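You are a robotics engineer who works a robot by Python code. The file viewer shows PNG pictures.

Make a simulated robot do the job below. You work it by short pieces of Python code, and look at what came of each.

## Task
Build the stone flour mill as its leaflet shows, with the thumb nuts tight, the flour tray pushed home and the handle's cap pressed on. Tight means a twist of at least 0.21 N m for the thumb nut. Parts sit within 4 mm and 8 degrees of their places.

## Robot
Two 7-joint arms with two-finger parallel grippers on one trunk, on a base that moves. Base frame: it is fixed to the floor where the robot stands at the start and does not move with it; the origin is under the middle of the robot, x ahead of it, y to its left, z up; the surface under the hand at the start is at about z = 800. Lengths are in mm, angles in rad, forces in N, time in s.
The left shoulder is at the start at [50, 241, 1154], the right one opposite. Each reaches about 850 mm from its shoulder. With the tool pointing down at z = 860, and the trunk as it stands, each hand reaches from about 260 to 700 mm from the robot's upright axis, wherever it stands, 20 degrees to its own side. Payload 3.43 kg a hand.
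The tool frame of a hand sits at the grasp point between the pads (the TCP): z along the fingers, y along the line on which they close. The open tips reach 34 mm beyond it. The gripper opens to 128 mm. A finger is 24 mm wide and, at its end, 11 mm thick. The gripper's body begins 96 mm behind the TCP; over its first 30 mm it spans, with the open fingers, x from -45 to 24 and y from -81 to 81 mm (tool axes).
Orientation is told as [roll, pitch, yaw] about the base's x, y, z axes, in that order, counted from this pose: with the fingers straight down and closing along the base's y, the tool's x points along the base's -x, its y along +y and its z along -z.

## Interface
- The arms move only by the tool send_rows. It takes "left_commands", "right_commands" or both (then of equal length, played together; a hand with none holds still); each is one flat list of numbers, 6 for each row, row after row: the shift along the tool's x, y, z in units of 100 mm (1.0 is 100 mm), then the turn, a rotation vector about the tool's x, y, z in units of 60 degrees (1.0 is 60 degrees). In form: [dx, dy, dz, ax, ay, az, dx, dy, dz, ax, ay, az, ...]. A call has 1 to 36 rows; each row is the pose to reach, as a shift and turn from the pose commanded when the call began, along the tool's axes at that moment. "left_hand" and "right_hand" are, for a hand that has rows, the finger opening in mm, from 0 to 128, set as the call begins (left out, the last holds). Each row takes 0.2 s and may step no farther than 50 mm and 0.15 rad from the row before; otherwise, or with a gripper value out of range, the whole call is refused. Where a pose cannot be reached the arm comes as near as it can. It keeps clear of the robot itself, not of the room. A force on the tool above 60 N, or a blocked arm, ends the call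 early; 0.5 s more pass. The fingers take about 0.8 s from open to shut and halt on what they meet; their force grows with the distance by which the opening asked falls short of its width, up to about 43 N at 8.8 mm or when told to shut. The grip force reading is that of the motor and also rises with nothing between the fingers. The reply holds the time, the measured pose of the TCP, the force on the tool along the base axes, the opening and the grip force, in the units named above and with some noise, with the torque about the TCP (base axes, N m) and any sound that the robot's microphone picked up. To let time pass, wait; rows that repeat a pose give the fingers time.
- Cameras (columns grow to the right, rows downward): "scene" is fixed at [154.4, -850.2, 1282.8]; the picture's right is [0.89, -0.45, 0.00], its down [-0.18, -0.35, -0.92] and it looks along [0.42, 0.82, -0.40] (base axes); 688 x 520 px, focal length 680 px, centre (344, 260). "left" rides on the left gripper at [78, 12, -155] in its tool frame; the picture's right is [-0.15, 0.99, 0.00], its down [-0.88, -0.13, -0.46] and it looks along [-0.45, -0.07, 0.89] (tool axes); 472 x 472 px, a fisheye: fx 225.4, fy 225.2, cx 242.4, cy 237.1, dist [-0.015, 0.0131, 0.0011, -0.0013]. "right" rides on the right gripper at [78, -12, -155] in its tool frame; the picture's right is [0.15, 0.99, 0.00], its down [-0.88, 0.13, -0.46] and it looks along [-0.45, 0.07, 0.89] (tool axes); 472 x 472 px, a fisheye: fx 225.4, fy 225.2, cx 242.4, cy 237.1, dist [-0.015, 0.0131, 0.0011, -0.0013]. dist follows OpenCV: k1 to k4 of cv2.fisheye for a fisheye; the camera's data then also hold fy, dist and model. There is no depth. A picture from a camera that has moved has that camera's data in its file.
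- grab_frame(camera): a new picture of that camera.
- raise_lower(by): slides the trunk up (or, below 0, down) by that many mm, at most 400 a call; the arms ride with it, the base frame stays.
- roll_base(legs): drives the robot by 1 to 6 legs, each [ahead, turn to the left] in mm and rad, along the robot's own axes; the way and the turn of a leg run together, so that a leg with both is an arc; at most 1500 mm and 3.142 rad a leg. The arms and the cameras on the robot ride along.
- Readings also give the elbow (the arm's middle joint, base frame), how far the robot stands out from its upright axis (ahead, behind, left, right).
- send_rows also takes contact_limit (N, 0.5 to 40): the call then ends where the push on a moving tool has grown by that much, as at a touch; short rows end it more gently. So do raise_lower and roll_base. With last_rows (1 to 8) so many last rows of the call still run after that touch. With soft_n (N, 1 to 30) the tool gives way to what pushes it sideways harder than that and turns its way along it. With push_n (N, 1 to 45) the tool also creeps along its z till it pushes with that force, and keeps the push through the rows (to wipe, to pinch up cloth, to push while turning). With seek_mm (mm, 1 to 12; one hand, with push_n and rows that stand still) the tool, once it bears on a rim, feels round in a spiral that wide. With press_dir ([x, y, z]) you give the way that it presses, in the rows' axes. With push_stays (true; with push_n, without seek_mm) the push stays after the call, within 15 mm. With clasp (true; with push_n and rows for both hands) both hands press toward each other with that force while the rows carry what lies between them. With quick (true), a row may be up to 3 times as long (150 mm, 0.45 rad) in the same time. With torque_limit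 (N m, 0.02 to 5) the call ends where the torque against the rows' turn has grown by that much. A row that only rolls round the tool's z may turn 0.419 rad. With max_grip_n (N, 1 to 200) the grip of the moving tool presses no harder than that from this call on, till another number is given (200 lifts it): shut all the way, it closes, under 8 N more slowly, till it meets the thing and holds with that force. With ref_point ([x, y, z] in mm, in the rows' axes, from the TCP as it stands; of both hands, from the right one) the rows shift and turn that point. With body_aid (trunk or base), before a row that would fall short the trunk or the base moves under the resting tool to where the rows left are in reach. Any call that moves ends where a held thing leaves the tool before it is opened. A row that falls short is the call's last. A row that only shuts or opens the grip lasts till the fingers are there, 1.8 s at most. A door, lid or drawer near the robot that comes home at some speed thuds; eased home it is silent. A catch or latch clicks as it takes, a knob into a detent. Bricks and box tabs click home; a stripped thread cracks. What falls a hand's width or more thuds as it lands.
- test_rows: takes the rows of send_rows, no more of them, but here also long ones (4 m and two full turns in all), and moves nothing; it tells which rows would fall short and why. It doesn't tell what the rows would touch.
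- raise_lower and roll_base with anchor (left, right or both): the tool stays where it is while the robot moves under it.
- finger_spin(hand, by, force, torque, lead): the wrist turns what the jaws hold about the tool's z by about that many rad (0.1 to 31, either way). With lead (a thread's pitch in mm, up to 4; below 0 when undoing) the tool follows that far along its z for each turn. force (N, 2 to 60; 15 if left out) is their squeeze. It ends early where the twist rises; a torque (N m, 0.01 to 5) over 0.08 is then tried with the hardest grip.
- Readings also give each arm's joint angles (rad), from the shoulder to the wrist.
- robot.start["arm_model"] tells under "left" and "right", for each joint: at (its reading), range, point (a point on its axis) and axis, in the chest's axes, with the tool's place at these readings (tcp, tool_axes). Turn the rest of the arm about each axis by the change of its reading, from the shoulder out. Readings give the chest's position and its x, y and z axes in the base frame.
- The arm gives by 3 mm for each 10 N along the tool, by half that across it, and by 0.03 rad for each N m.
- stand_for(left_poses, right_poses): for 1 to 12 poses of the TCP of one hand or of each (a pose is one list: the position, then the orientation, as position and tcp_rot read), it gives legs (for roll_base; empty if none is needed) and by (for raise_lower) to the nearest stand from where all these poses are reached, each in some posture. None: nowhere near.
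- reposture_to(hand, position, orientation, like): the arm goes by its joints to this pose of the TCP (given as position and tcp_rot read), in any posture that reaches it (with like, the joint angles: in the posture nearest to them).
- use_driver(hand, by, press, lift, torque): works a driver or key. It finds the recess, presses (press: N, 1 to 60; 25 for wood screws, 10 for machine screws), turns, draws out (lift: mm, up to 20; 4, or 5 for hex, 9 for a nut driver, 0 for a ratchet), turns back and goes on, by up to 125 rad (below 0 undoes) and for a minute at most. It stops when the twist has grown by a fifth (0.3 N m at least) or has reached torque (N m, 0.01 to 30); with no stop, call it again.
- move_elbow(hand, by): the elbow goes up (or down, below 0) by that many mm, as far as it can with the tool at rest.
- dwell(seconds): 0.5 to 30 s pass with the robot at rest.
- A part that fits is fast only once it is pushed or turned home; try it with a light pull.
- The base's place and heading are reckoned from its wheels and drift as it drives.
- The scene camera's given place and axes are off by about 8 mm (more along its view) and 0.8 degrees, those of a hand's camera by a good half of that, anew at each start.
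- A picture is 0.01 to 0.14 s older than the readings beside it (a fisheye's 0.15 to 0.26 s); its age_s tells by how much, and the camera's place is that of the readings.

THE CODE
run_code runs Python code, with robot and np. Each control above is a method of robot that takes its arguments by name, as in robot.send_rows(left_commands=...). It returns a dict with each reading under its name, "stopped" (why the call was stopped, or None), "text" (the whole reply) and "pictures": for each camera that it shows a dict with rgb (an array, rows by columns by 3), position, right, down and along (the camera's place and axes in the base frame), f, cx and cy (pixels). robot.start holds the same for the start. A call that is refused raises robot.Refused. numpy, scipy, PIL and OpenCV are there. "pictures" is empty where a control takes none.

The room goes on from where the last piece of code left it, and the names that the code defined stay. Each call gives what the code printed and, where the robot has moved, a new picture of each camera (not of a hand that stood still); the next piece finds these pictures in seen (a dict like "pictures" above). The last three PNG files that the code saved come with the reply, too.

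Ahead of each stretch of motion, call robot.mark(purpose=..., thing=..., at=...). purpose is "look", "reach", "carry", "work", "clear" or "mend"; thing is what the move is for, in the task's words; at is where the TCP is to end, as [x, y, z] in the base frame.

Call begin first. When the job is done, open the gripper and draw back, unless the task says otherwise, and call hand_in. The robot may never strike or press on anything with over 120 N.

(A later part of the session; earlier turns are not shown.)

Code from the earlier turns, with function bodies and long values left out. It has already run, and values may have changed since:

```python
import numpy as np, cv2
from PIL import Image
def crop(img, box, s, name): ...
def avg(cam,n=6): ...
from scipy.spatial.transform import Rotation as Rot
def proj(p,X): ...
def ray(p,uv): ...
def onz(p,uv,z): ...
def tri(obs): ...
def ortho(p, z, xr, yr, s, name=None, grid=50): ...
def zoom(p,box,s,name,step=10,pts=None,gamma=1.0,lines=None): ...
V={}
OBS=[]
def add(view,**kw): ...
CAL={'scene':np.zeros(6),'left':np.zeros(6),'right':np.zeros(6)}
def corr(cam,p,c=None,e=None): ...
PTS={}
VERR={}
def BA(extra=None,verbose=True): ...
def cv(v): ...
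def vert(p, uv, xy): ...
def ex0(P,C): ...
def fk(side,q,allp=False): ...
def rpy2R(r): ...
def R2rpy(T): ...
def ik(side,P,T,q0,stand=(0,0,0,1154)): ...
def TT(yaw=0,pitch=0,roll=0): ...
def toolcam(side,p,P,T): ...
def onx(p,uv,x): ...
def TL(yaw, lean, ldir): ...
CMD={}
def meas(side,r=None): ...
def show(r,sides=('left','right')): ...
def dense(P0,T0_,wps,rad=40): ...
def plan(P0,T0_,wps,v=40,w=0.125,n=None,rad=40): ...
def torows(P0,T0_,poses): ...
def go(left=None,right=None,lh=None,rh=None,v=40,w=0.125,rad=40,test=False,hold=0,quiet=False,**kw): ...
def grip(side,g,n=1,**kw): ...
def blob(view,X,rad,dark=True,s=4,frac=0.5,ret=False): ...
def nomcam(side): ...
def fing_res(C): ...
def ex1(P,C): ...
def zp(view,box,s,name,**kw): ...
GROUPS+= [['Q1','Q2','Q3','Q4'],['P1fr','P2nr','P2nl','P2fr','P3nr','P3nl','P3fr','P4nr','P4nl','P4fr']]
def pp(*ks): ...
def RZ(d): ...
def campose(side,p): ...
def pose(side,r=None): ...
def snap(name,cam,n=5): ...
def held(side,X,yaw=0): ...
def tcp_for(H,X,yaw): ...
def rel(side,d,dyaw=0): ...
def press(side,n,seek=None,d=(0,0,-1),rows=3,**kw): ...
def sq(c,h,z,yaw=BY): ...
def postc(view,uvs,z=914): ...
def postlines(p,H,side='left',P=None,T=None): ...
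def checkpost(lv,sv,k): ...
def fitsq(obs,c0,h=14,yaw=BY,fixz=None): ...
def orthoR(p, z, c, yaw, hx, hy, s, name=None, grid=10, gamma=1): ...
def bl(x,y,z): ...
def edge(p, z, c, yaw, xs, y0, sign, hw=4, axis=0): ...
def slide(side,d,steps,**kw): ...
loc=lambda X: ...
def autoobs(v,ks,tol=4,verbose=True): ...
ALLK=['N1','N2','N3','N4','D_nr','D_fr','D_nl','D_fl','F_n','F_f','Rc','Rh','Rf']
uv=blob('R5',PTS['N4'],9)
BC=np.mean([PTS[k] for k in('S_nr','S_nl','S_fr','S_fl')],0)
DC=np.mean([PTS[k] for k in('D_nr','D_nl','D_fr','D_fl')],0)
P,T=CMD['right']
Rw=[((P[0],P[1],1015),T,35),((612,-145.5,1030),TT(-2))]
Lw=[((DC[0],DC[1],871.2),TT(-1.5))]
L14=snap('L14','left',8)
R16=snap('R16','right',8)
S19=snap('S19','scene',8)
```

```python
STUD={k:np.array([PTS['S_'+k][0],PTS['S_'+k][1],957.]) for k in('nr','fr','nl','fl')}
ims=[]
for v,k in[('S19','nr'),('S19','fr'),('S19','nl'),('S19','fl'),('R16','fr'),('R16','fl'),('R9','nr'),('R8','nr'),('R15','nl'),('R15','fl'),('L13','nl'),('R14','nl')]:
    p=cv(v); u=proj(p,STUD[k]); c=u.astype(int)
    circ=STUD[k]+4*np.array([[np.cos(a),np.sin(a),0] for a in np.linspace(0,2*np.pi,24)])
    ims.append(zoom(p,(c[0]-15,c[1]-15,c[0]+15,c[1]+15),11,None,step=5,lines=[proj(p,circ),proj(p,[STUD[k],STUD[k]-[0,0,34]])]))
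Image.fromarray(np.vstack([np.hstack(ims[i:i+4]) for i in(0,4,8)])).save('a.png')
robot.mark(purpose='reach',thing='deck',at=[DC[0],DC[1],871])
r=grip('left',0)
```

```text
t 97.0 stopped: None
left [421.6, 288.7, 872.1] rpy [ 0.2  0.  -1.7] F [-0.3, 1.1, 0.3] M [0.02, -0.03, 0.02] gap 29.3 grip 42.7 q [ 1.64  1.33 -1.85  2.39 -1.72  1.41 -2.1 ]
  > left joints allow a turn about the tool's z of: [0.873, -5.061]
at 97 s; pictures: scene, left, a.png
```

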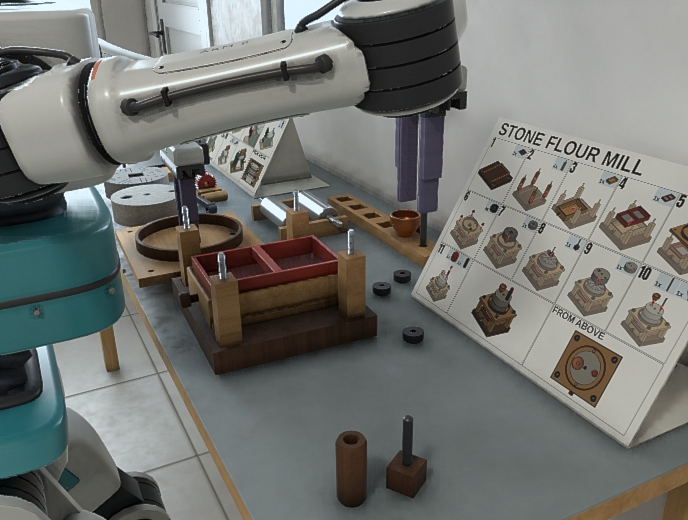

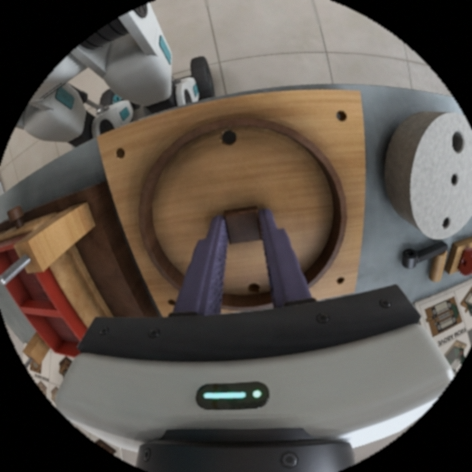

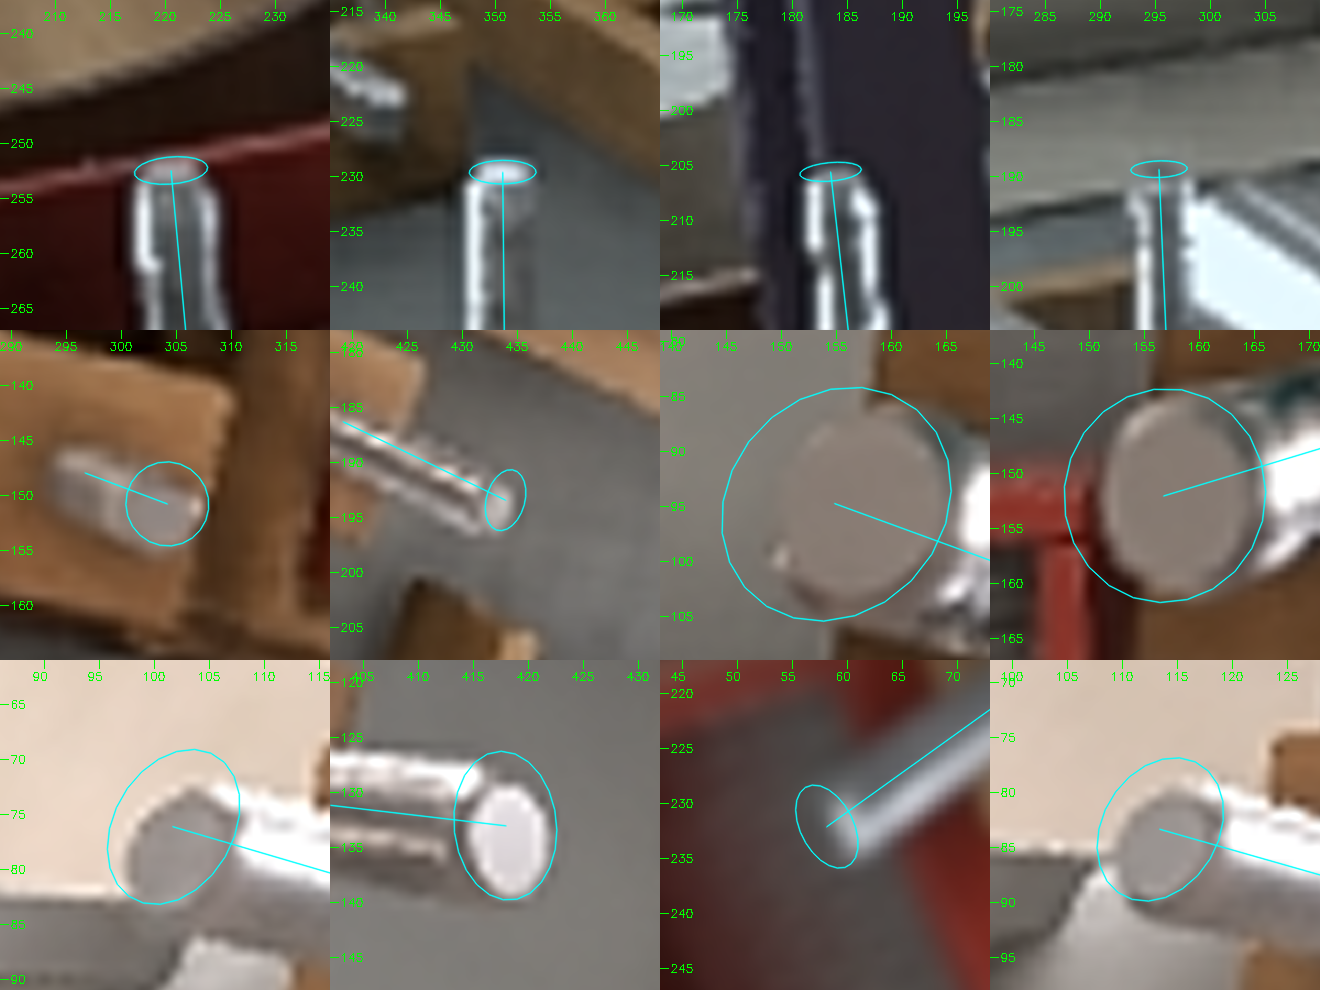

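```python
add('S0',U_nr=(220.5,252.4),U_fr=(350.7,229.6),U_nl=(183.8,206.6),U_fl=(295.5,190.3,.7))
add('R16',U_fr=(303.6,151.6,.5),U_fl=(433.4,194,.5)); add('R9',U_nr=(157,95,.6)); add('R8',U_nr=(158,152,.6))
add('R15',U_nl=(102.3,78,.6),U_fl=(418.3,134.3,.5)); add('R14',U_nl=(114,85,.6))
GROUPS.append(['U_nr','U_fr','U_nl','U_fl'])
OBS[:]=[o for o in OBS if o[1] not in('F_f','F_n')]; PTS.pop('F_f'); PTS.pop('F_n'); ALLK=[k for k in ALLK if k[0]!='F']
BA(ex1,verbose=False); pp('U_nr','U_fr','U_nl','U_fl','S_nr','S_fr','S_nl','S_fl','D_nr','D_fr','D_nl','D_fl','N1','N2','N3','N4')
def rectfit(P):
    c=np.mean(list(P.values()),0); a=(P['fr']+P['fl']-P['nr']-P['nl'])/2; b=(P['nl']+P['fl']-P['nr']-P['fr'])/2
    return c,np.degrees((np.arctan2(a[1],a[0])+np.arctan2(-b[0],b[1]))/2),np.linalg.norm(a),np.linalg.norm(b)
UC=rectfit({k:PTS['U_'+k] for k in STUD}); print(UC,rectfit({k:PTS['D_'+k] for k in STUD}))
L15=snap('L15','left',8); P,T=L15['tcp']; CMD['left']=(P,T)
hs={k:blob('L15',PTS['D_'+k],11,ret=True)[1] for k in('nr','nl','fl')}; hs['fr']=hs['nr']+hs['fl']-hs['nl']; DH=rectfit(hs); print(DH,P)
HD=held('left',(DH[0][0],DH[0][1],835),DH[1])
Pt,Tt=tcp_for(HD,(UC[0][0],UC[0][1],979),UC[1])
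wp=[((P[0],P[1],1046),T,28),((Pt[0],Pt[1],1046),Tt,20),(Pt,Tt)]
go(left=wp,test=True,v=32)
robot.mark(purpose='carry',thing='deck',at=list(Pt-[0,0,42]))
go(left=wp,v=32,hold=2)
L16=snap('L16','left',8); R17=snap('R17','right',8); S20=snap('S20','scene',8); print(L16['tcp'][0])
zoom(S20,(150,150,390,330),5.5,'b.png',gamma=0.8);
```

```text
U_nr [372.  -81.7 956.3]
U_fr [547.7 -88.2 956.3]
U_nl [379.  117.5 956.1]
U_fl [554.6 111.4 956.3]
S_nr [371.8 -82.3 835.2]
S_fr [547.2 -88.7 835.3]
S_nl [378.8 118.6 835.2]
S_fl [554.  112.  835.4]
D_nr [331.3 191.4 834.6]
D_fr [507.  187.  834.5]
D_nl [336.6 391.1 834.6]
D_fl [512.2 386.5 834.6]
N1 [624.6  93.8 815.7]
N2 [647.4   2.5 816. ]
N3 [700.   26.9 815.9]
N4 [ 612.1 -145.6  815.9]
(array([463.3078914 ,  14.77567991, 956.27135662]), np.float64(-2.022050487980472), np.float64(175.78653143441693), np.float64(199.53310493035988)) (array([421.77874829, 288.98059257, 834.5282231 ]), np.float64(-1.4892682430766773), np.float64(175.7504077622894), np.float64(199.6708073700162))
(array([421.74261194, 288.75970229, 834.55287953]), np.float64(-1.530992367302229), np.float64(175.57895783291252), np.float64(199.51006724587992)) [421.77970988 288.39041782 870.91146056]
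16 rows; every row is in reach
left err [-0.3 -0.2  1.9] [-0.28  0.06  0.14]
t 100.7 stopped: None
left [463.0, 14.2, 1016.8] rpy [-0.1  0.  -2.1] F [0.1, 0.2, -5.9] M [0.0, 0.0, 0.03] gap 29.3 grip 43.0 q [ 1.94  0.3  -1.64  1.92 -1.22  1.5  -1.59]
  > left joints allow a turn about the tool's z of: [1.396, -5.585]
[ 463.56111711   13.99278625 1015.9028651 ]
at 101 s; pictures: scene, left, b.png
```

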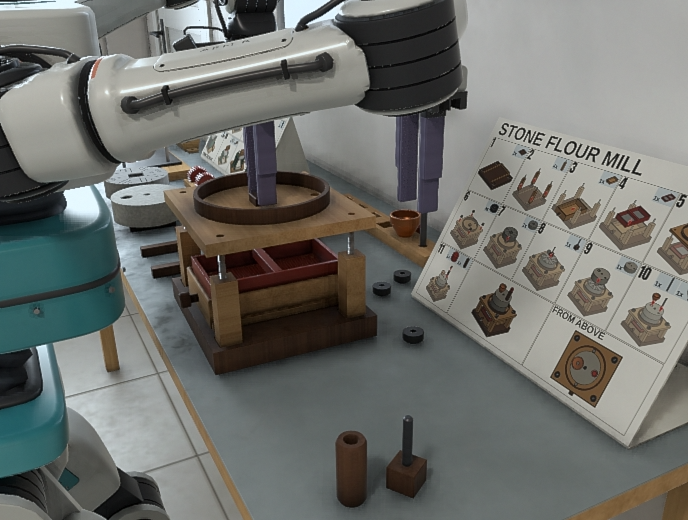

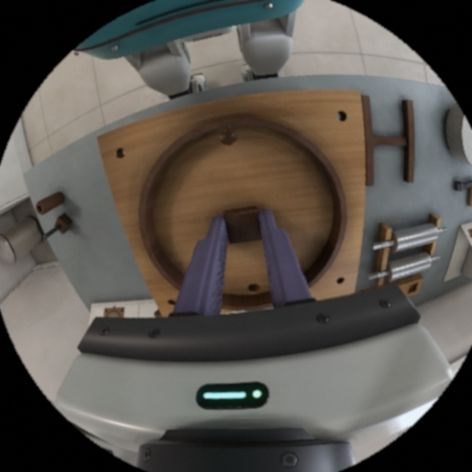

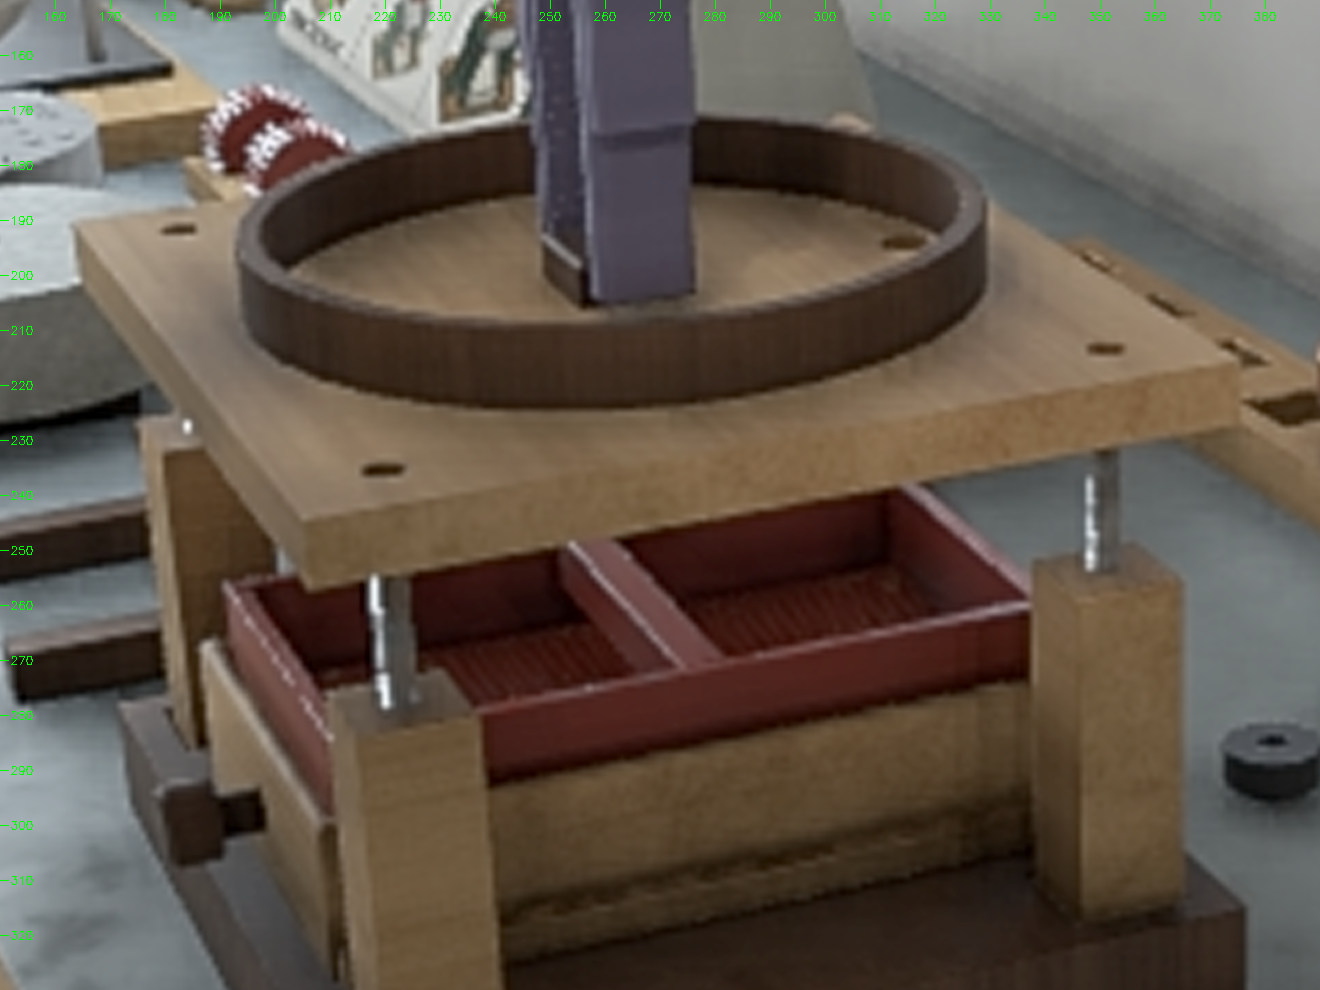

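```python
for k in STUD:
    X0=PTS['U_'+k]+[0,0,23.5]; ob=[]
    for v in {'nr':['S20','L16'],'fr':['S20','R17'],'nl':['S20','L16'],'fl':['L16','R17']}[k]:
        uv,X,d=blob(v,X0,10,ret=True); ob.append((cv(v),uv[:2])); print(' ',k,v,np.round(X-X0,1),round(d,1))
    X,e=tri(ob); print(k,np.round(X-PTS['U_'+k],1),e)
zp('R17',(230,0,472,230),5,'a.png',gamma=0.8);
```

```text
nr S20 [-0.  -3.1  0. ] 8.5
  nr L16 [ 0.4 -2.   0. ] 8.5
nr [ 0.3 -2.2 23.1] [array([ 0.1, -0. ]), array([-0. , -0.1])]
  fr S20 [-0.6 -2.3  0. ] 8.6
  fr R17 [ 0.7 -1.1  0. ] 9.7
fr [ 0.5 -0.7 22.8] [array([0.2, 0. ]), array([ 0.2, -0.2])]
  nl S20 [-0.5 -4.8  0. ] 9.2
  nl L16 [ 0.1 -0.2  0. ] 7.9
nl [ 0.4  0.4 22. ] [array([-0.2, -0. ]), array([-0.1,  0.3])]
  fl L16 [-0.9 -0.9  0. ] 8.2
  fl R17 [ 0.5 -2.8  0. ] 9.5
fl [ 0.7 -0.2 21.5] [array([-0.1, -0.1]), array([0.1, 0.1])]
at 101 s; pictures: a.png
```

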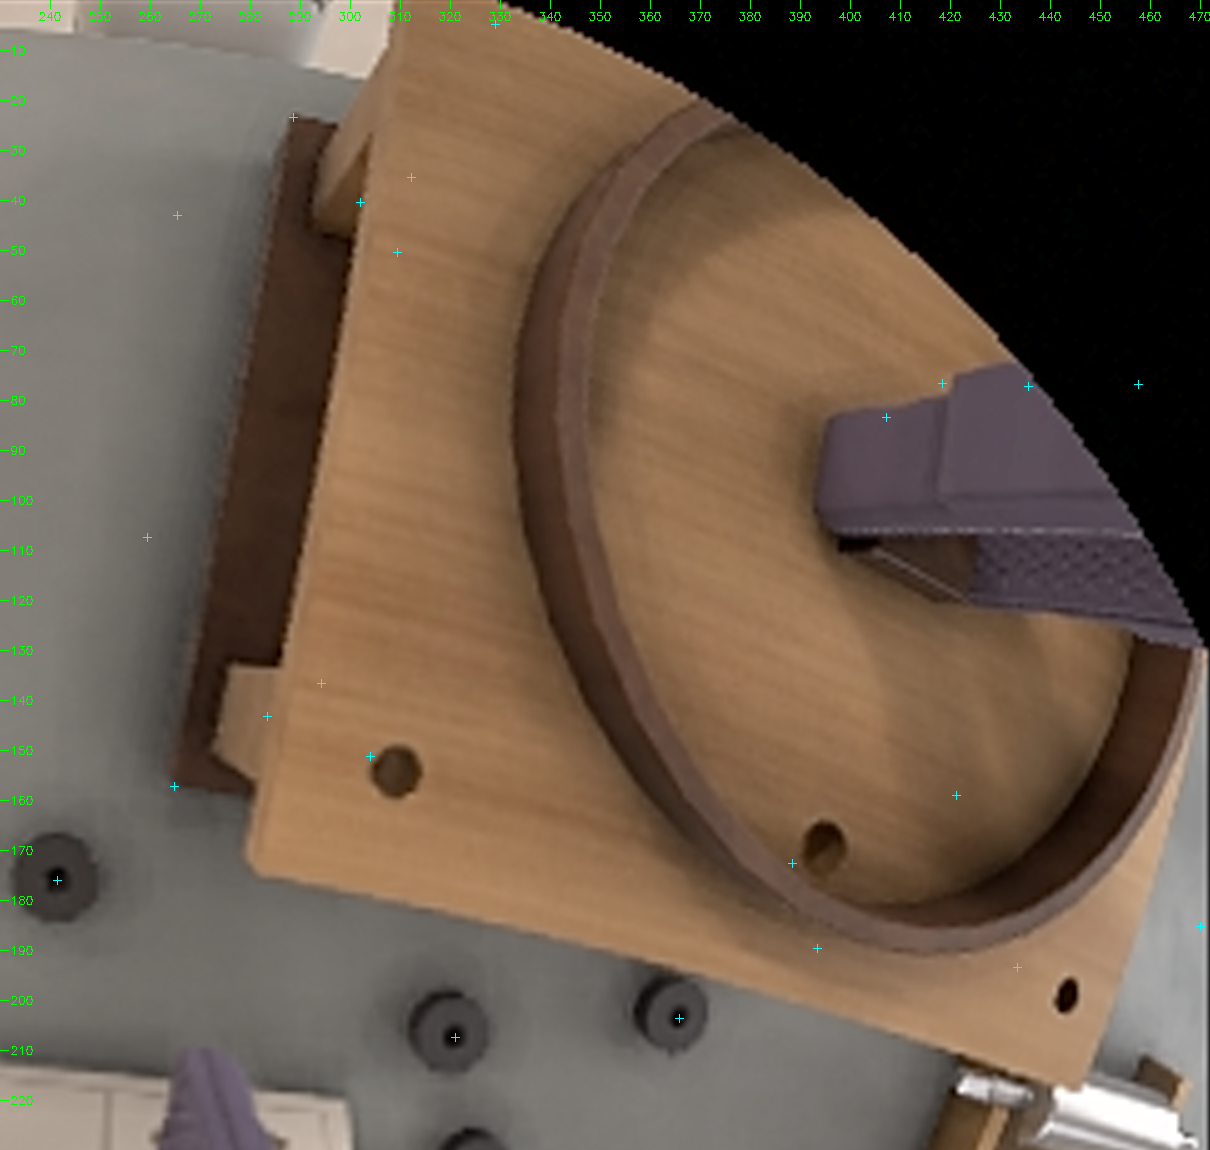

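```python
def RX(d): return Rot.from_euler('x',d,degrees=True).as_matrix()
def RY(d): return Rot.from_euler('y',d,degrees=True).as_matrix()
robot.mark(purpose='carry',thing='deck',at=[463,14.6,973])
P,T=CMD['left']; T2=RX(0.3)@T; z0=L16['tcp'][0][2]
poses=[(P+[-0.45,0.5,-s],T2) for s in[2,4.5,6.5,8,9.5,11,13,16,20,24,28,32,36,39,41,43,45,47]]
r=robot.send_rows(left_commands=torows(P,T,poses),contact_limit=5); show(r,('left',))
CMD['left']=pose('left'); print('went down',z0-CMD['left'][0][2],CMD['left'][0])
```

```text
t 104.7 stopped: stopped in row 18 (left hand): the force on the tool changed by as much as was asked; the commanded pose now lies on the row's line, as far along as the tool got
left [463.4, 15.8, 976.1] rpy [ 0.2 -0.1 -2.2] F [0.4, 0.5, -5.2] M [0.0, 0.01, -0.04] gap 29.3 grip 42.8 q [ 1.88  0.3  -1.7   1.95 -1.31  1.44 -1.56]
  > left joints allow a turn about the tool's z of: [1.396, -5.585]
  > stopped in row 18 (left hand): the force on the tool changed by as much as was asked; the commanded pose now lies on the row's line, as far along as the tool got
went down 39.86678843837467 [463.43833429  15.53058621 976.03607666]
at 105 s; pictures: scene, left
```

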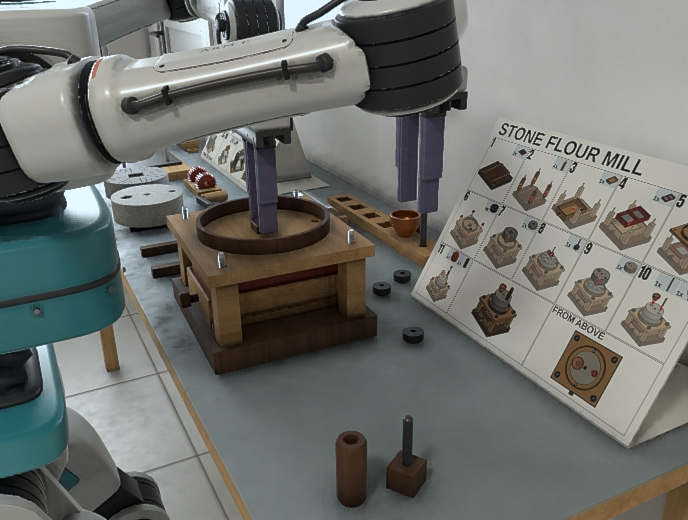

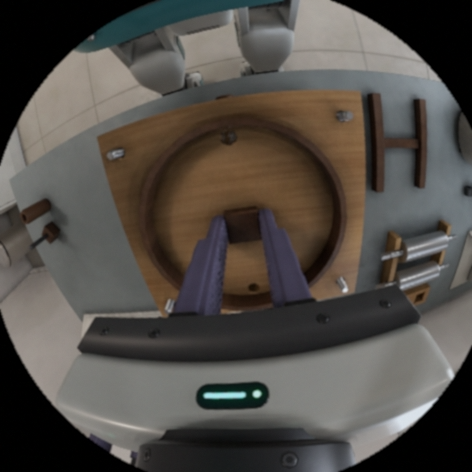

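```python
r=go(left=[rel('left',[0,0,-1.7])],hold=2)
robot.mark(purpose='clear',thing='deck',at=[463,15,1010])
r=grip('left',42)
CMD['left']=pose('left'); print(CMD['left'][0])
L17=snap('L17','left',8); R18=snap('R18','right',8); S21=snap('S21','scene',8)
zoom(S21,(150,180,430,350),4.8,'b.png',gamma=0.8)
a=zoom(R18,(285,130,325,170),14,None,step=5); b=zoom(R18,(222,157,262,197),14,None,step=5,gamma=0.6); Image.fromarray(np.hstack([a,b])).save('a.png')
```

```text
left err [0.2 0.1 1.7] [ 0.03 -0.03 -0.06]
t 105.4 stopped: None
left [463.6, 15.6, 976.0] rpy [ 0.2 -0.1 -2.2] F [0.1, -1.2, -0.7] M [-0.04, -0.02, -0.03] gap 29.3 grip 43.3 q [ 1.88  0.3  -1.7   1.95 -1.31  1.44 -1.56]
  > left joints allow a turn about the tool's z of: [1.396, -5.585]
t 106.6 stopped: None
left [463.7, 15.7, 976.2] rpy [ 0.2 -0.1 -2.2] F [0.6, 0.1, -0.2] M [0.01, 0.04, -0.02] gap 41.7 grip 0.1 q [ 1.88  0.3  -1.7   1.95 -1.31  1.44 -1.56]
  > left joints allow a turn about the tool's z of: [1.396, -5.585]
[463.60339198  15.44847805 976.04471838]
at 107 s; pictures: scene, left, b.png, a.png
```

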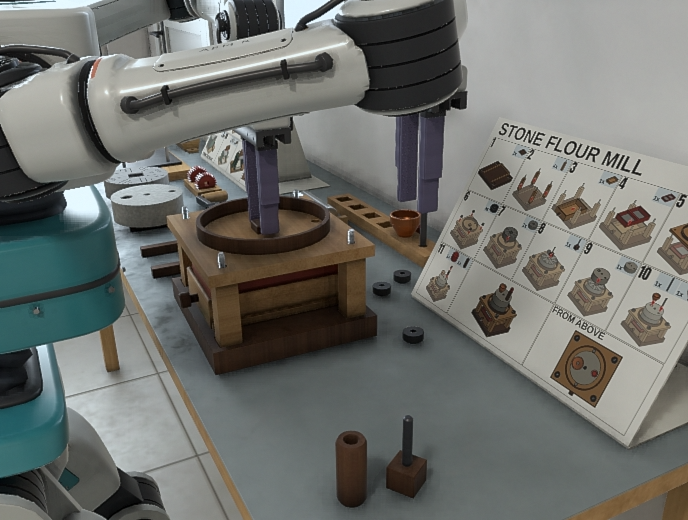

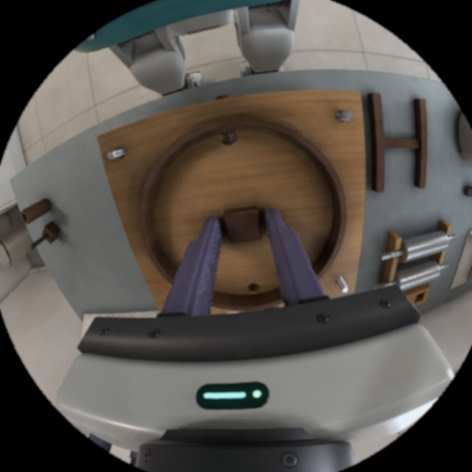

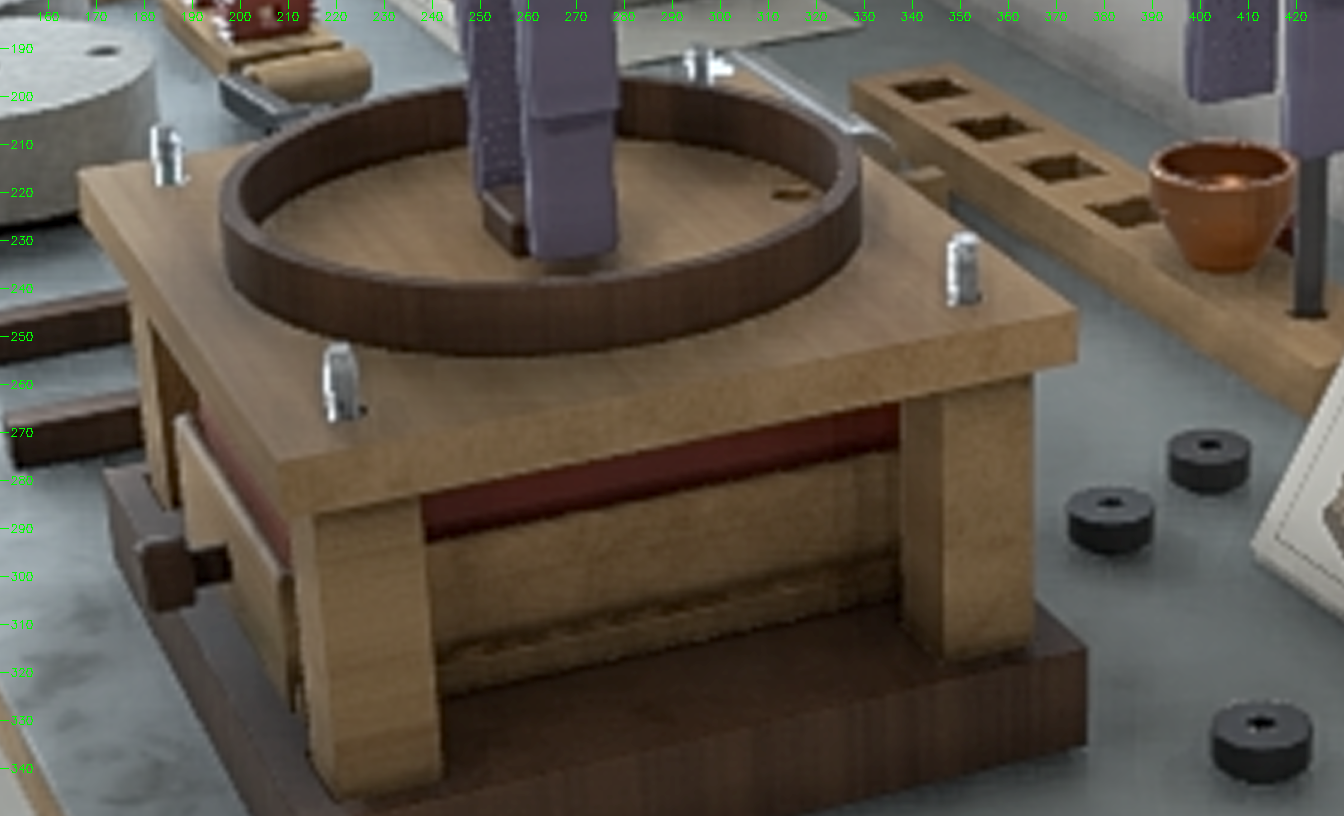

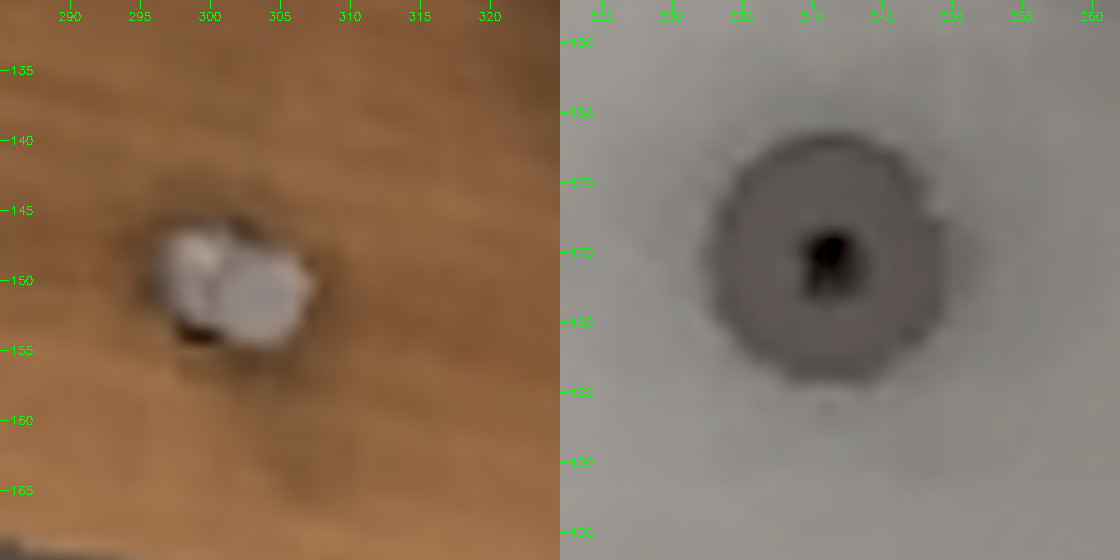

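```python
CMD['right']=pose('right'); P,T=CMD['left']
n1=PTS['N1']; n4=PTS['N4']
Lw=[((P[0],P[1],1015),T,20),((n1[0]+2,n1[1],1012),TT(-2),22),((n1[0],n1[1],862),TT(-2))]
Rw=[((n4[0],n4[1],862),TT(-2))]
go(left=Lw,right=Rw,test=True)
robot.mark(purpose='reach',thing='thumb nuts',at=[n1[0],n1[1],837])
go(left=Lw,right=Rw,lh=44,rh=44,hold=2)
L18=snap('L18','left',6); R19=snap('R19','right',6)
for v,k in(('L18','N1'),('R19','N4')):
    uv,X,d=blob(v,PTS[k],9,ret=True); print(v,np.round(X,1),d,'tcp',np.round(V[v][1]['tcp'][0],1),np.degrees(R2rpy(V[v][1]['tcp'][1])).round(2))
a=orthoR(cv('L18'),816,n1,0,30,30,10,None,grid=5,gamma=0.7); b=orthoR(cv('R19'),816,n4,0,30,30,10,None,grid=5,gamma=0.7)
Image.fromarray(np.hstack([a,b])).save('a.png')
```

```text
11 rows; every row is in reach
left err [-1.9  0.3 -2.5] [ 0.16 -0.35 -0.18]
right err [ 0.4 -0.2  0.2] [-0.11  0.06  0.22]
t 109.3 stopped: None
left [622.7, 94.1, 859.5] rpy [ 0.2 -0.3 -2.2] F [-0.1, 0.5, 0.3] M [-0.01, 0.03, 0.01] gap 43.6 grip 0.0 q [ 1.61  0.38 -1.83  1.46 -1.52  1.33 -2.12]
right [612.5, -145.8, 862.2] rpy [-0.1  0.1 -1.8] F [1.3, 0.8, 0.2] M [0.0, 0.01, 0.0] gap 44.4 grip 0.1 q [ 1.5   0.56 -1.67  1.57 -1.63  1.44 -2.09]
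  > left joints allow a turn about the tool's z of: [0.873, -5.061]
  > right joints allow a turn about the tool's z of: [5.061, -0.873]
L18 [623.7  96.3 815.7] 11.767733 tcp [623.2  94.1 858.9] [ 0.2  -0.3  -2.18]
R19 [ 611.4 -146.   815.9] 8.243666 tcp [ 612.1 -146.1  861.6] [-0.11  0.04 -1.83]
at 109 s; pictures: scene, right, left, a.png
```

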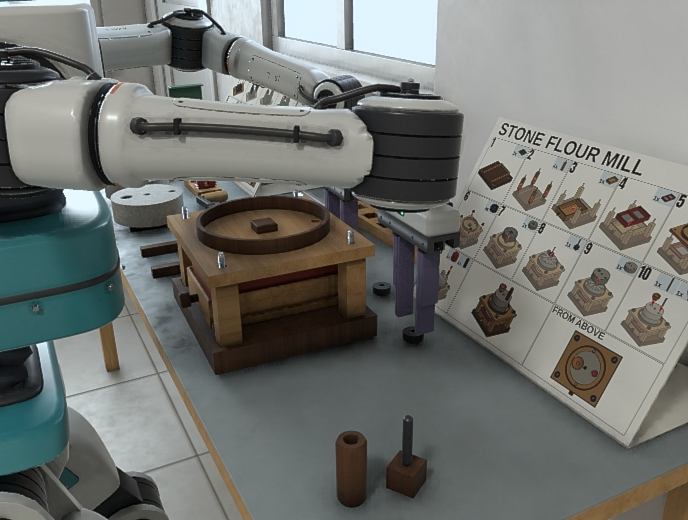

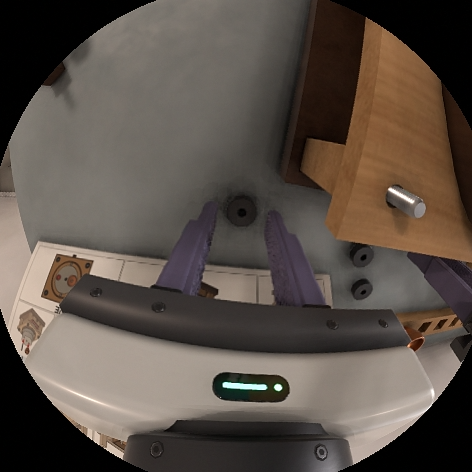

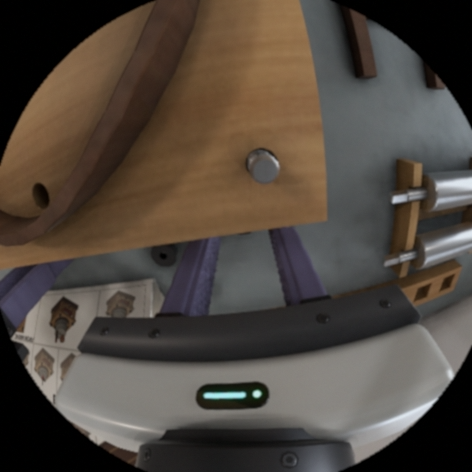

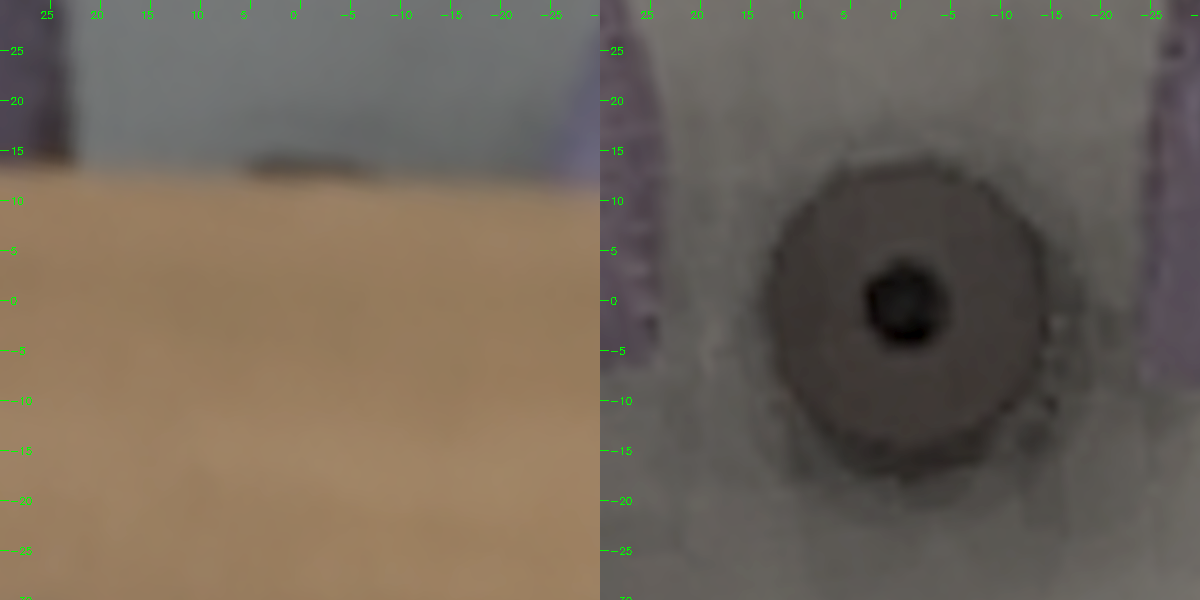

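```python
CMD['left']=L18['tcp']; CMD['right']=R19['tcp']
robot.mark(purpose='reach',thing='thumb nuts',at=[624.5,93.8,837.5])
go(left=[((624.5,93.8,837.5),TT(-2))],right=[((611.6,-146,837.5),TT(-2))],v=12)
r=robot.send_rows(left_commands=[0.0]*6,right_commands=[0.0]*6,left_hand=0,right_hand=0); show(r)
R20=snap('R20','right',6); L19=snap('L19','left',4)
uv,X,d=blob('R20',PTS['N4'],9,ret=True); print(X,R20['tcp'][0],L19['tcp'][0])
zoom(R20,(360,150,472,262),9,'a.png');
```

```text
left err [ 0.5  0.1 -0.3] [0.12 0.23 0.17]
right err [0.8 2.7 1.2] [-0.11  0.06  0.22]
t 110.6 stopped: None
left [625.0, 93.9, 837.2] rpy [ 0.1  0.2 -1.8] F [-0.2, -0.5, 0.3] M [0.02, -0.03, -0.01] gap 43.6 grip 0.0 q [ 1.57  0.37 -1.84  1.42 -1.53  1.3  -2.12]
right [612.4, -143.3, 838.7] rpy [-0.1  0.1 -1.8] F [1.1, 0.3, 0.3] M [0.0, 0.0, 0.0] gap 44.4 grip 0.1 q [ 1.46  0.55 -1.69  1.56 -1.66  1.4  -2.09]
  > left joints allow a turn about the tool's z of: [0.873, -5.061]
  > right joints allow a turn about the tool's z of: [5.061, -0.873]
t 111.6 stopped: None
left [625.0, 94.0, 837.2] rpy [ 0.1  0.2 -1.8] F [-0.9, -0.8, -0.2] M [0.0, 0.02, -0.03] gap 28.1 grip 42.6 q [ 1.57  0.37 -1.84  1.42 -1.53  1.3  -2.12]
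right [612.4, -143.4, 838.3] rpy [-0.1 -0.1 -2.2] F [-0.3, 0.0, 0.1] M [0.02, 0.0, -0.01] gap 29.1 grip 43.4 q [ 1.46  0.55 -1.69  1.56 -1.66  1.4  -2.08]
  > left joints allow a turn about the tool's z of: [0.873, -5.061]
  > right joints allow a turn about the tool's z of: [5.061, -0.873]
[ 612.53848664 -144.79897569  815.88810203] [ 611.78540996 -144.9210964   838.10388796] [625.30962772  93.23638096 837.35117482]
at 112 s; pictures: scene, right, left, a.png
```

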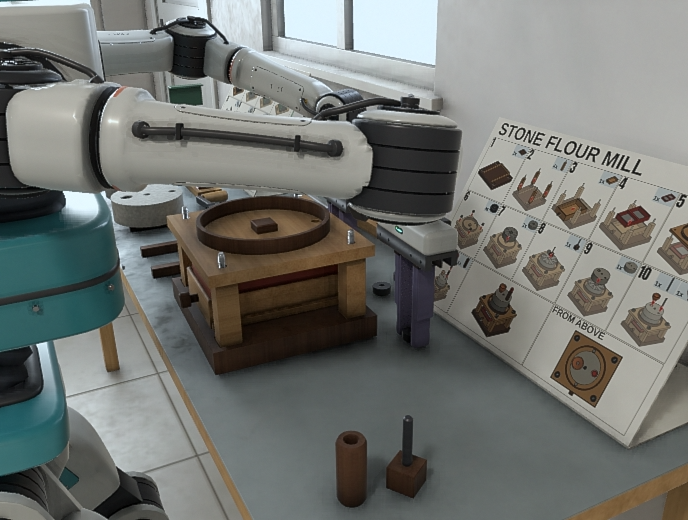

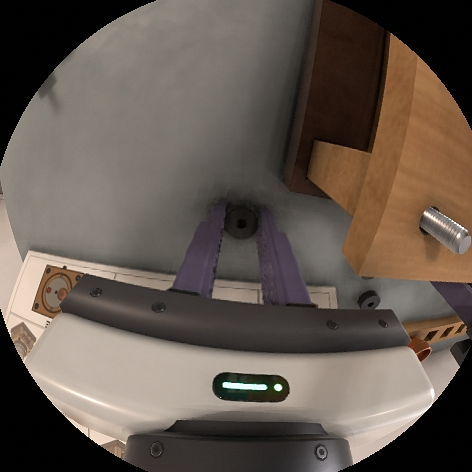

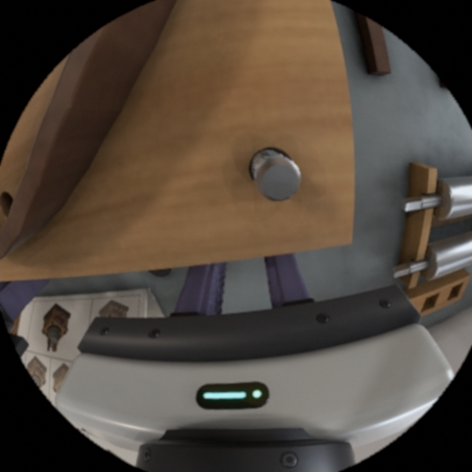

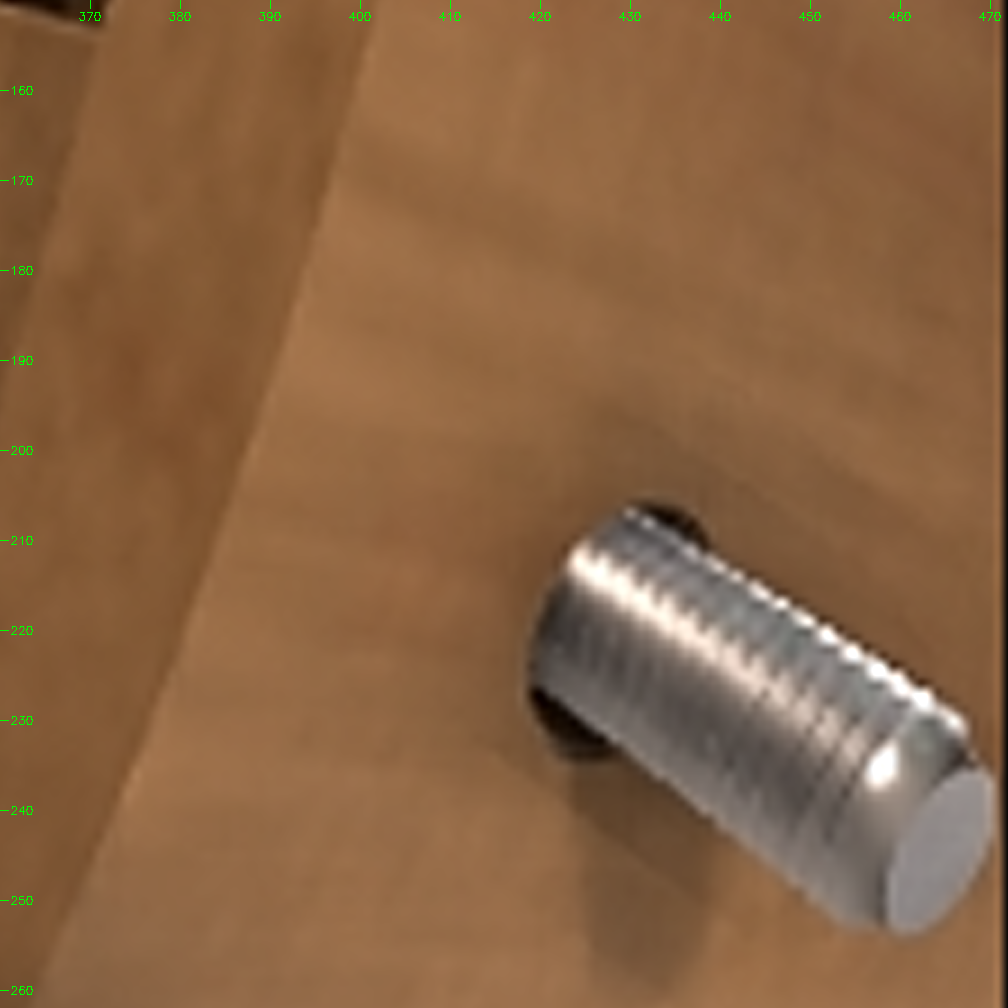

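```python
print('fr',onz(cv('R20'),(464.3,244.5),956.5),'fl',onz(cv('L19'),(279.5,181.5),956.5),onz(cv('L18'),(264,167.5),956.5))
CMD['left']=L19['tcp']; CMD['right']=R20['tcp']; PL=CMD['left'][0]; PR=CMD['right'][0]
ufl=PTS['U_fl']; unr=PTS['U_nr']
Lw=[((PL[0],PL[1],1003),TT(-2),12),((600,100,1014),TT(25),20),((ufl[0],ufl[1],1012),TT(110),8),((ufl[0],ufl[1],1000),TT(120))]
Rw=[((PR[0],PR[1],1014),TT(-2),25),((unr[0]+5,unr[1]-3,1014),TT(-55),12),((unr[0],unr[1],1000),TT(-60))]
go(left=Lw,right=Rw,test=True,w=0.14)
```

```text
fr [548.50786683 -87.78802156 956.5       ] fl [554.8509871  111.80575969 956.5       ] [552.79678377 112.1548352  956.5       ]
21 rows; every row is in reach
at 112 s; pictures: scene
```

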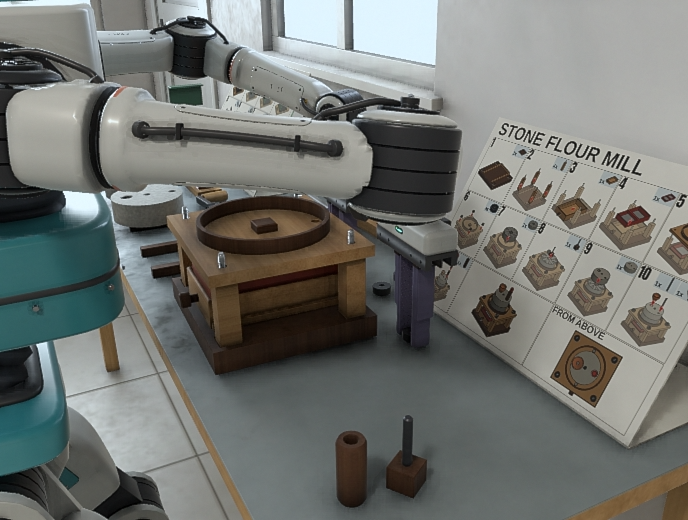

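```python
robot.mark(purpose='carry',thing='thumb nuts',at=[ufl[0],ufl[1],992])
go(left=Lw,right=Rw,w=0.14,hold=2)
L20=snap('L20','left',8); R21=snap('R21','right',8); S22=snap('S22','scene',8)
def circ(c,r,n=40): return np.array(c)+r*np.array([[np.cos(a),np.sin(a),0] for a in np.linspace(0,2*np.pi,n)])
def nutcheck(v,k,dz=-22.0,name=None):
    p=cv(v); P,T=V[v][1]['tcp']; top=P+T@[0,0,-dz]
    uv,X,d=blob(v,top,9,ret=True); print(v,'tcp',np.round(P,1),np.degrees(R2rpy(T)).round(2),'nut',np.round(X,1),round(d,1),'in tool',np.round(T.T@(X-P),1),'stud',np.round(PTS['U_'+k],1))
    c=proj(p,top).astype(int)
    return X,zoom(p,(c[0]-30,c[1]-35,c[0]+30,c[1]+25),10,None,gamma=0.6,lines=[proj(p,circ(PTS['U_'+k]*[1,1,0]+[0,0,940],4.75)),proj(p,circ(X,4)),proj(p,circ(X,15))])
XL,a=nutcheck('L20','fl',-21.5); XR,b=nutcheck('R21','nr',-22.2)
s=cv('S22'); c=zoom(s,(270,160,330,220),10,None,gamma=0.7,lines=[proj(s,circ(XL,15)),proj(s,circ(XL-[0,0,15],15))]); d=zoom(s,(190,215,250,275),10,None,gamma=0.7,lines=[proj(s,circ(XR,15)),proj(s,circ(XR-[0,0,15],15))])
Image.fromarray(np.vstack([np.hstack([a,b]),np.hstack([c,d])])).save('a.png')
```

```text
left err [-0.4  0.3  1.1] [-0.19 -0.24  0.21]
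right err [ 0.1 -2.1 -0.1] [0.27 0.22 0.3 ]
t 116.4 stopped: None
left [554.2, 111.7, 1001.1] rpy [-1.000e-01  3.000e-01  1.202e+02] F [-0.3, -0.3, 0.4] M [0.0, 0.02, 0.02] gap 28.1 grip 43.4 q [ 2.03  0.52 -1.89  1.78 -1.2   1.41  0.13]
right [372.1, -83.8, 999.9] rpy [ -0.1   0.3 -59.7] F [0.4, -0.9, 0.2] M [-0.04, -0.04, -0.01] gap 29.1 grip 42.8 q [ 1.9   0.52 -1.54  2.36 -1.23  1.5  -0.26]
  > left joints allow a turn about the tool's z of: [3.142, -3.142]
  > right joints allow a turn about the tool's z of: [4.189, -2.793]
L20 tcp [ 554.6  112.1 1000.5] [ -0.15   0.24 120.25] nut [554.7 113.2 979. ] 6.4 in tool [-1.  -0.6 21.5] stud [554.6 111.4 956.3]
R21 tcp [ 371.8  -82.7 1000.2] [ 1.000e-02  3.300e-01 -5.974e+01] nut [373.2 -84.3 978. ] 6.4 in tool [-2.2  0.4 22.2] stud [372.  -81.7 956.3]
at 116 s; pictures: scene, right, left, a.png
```

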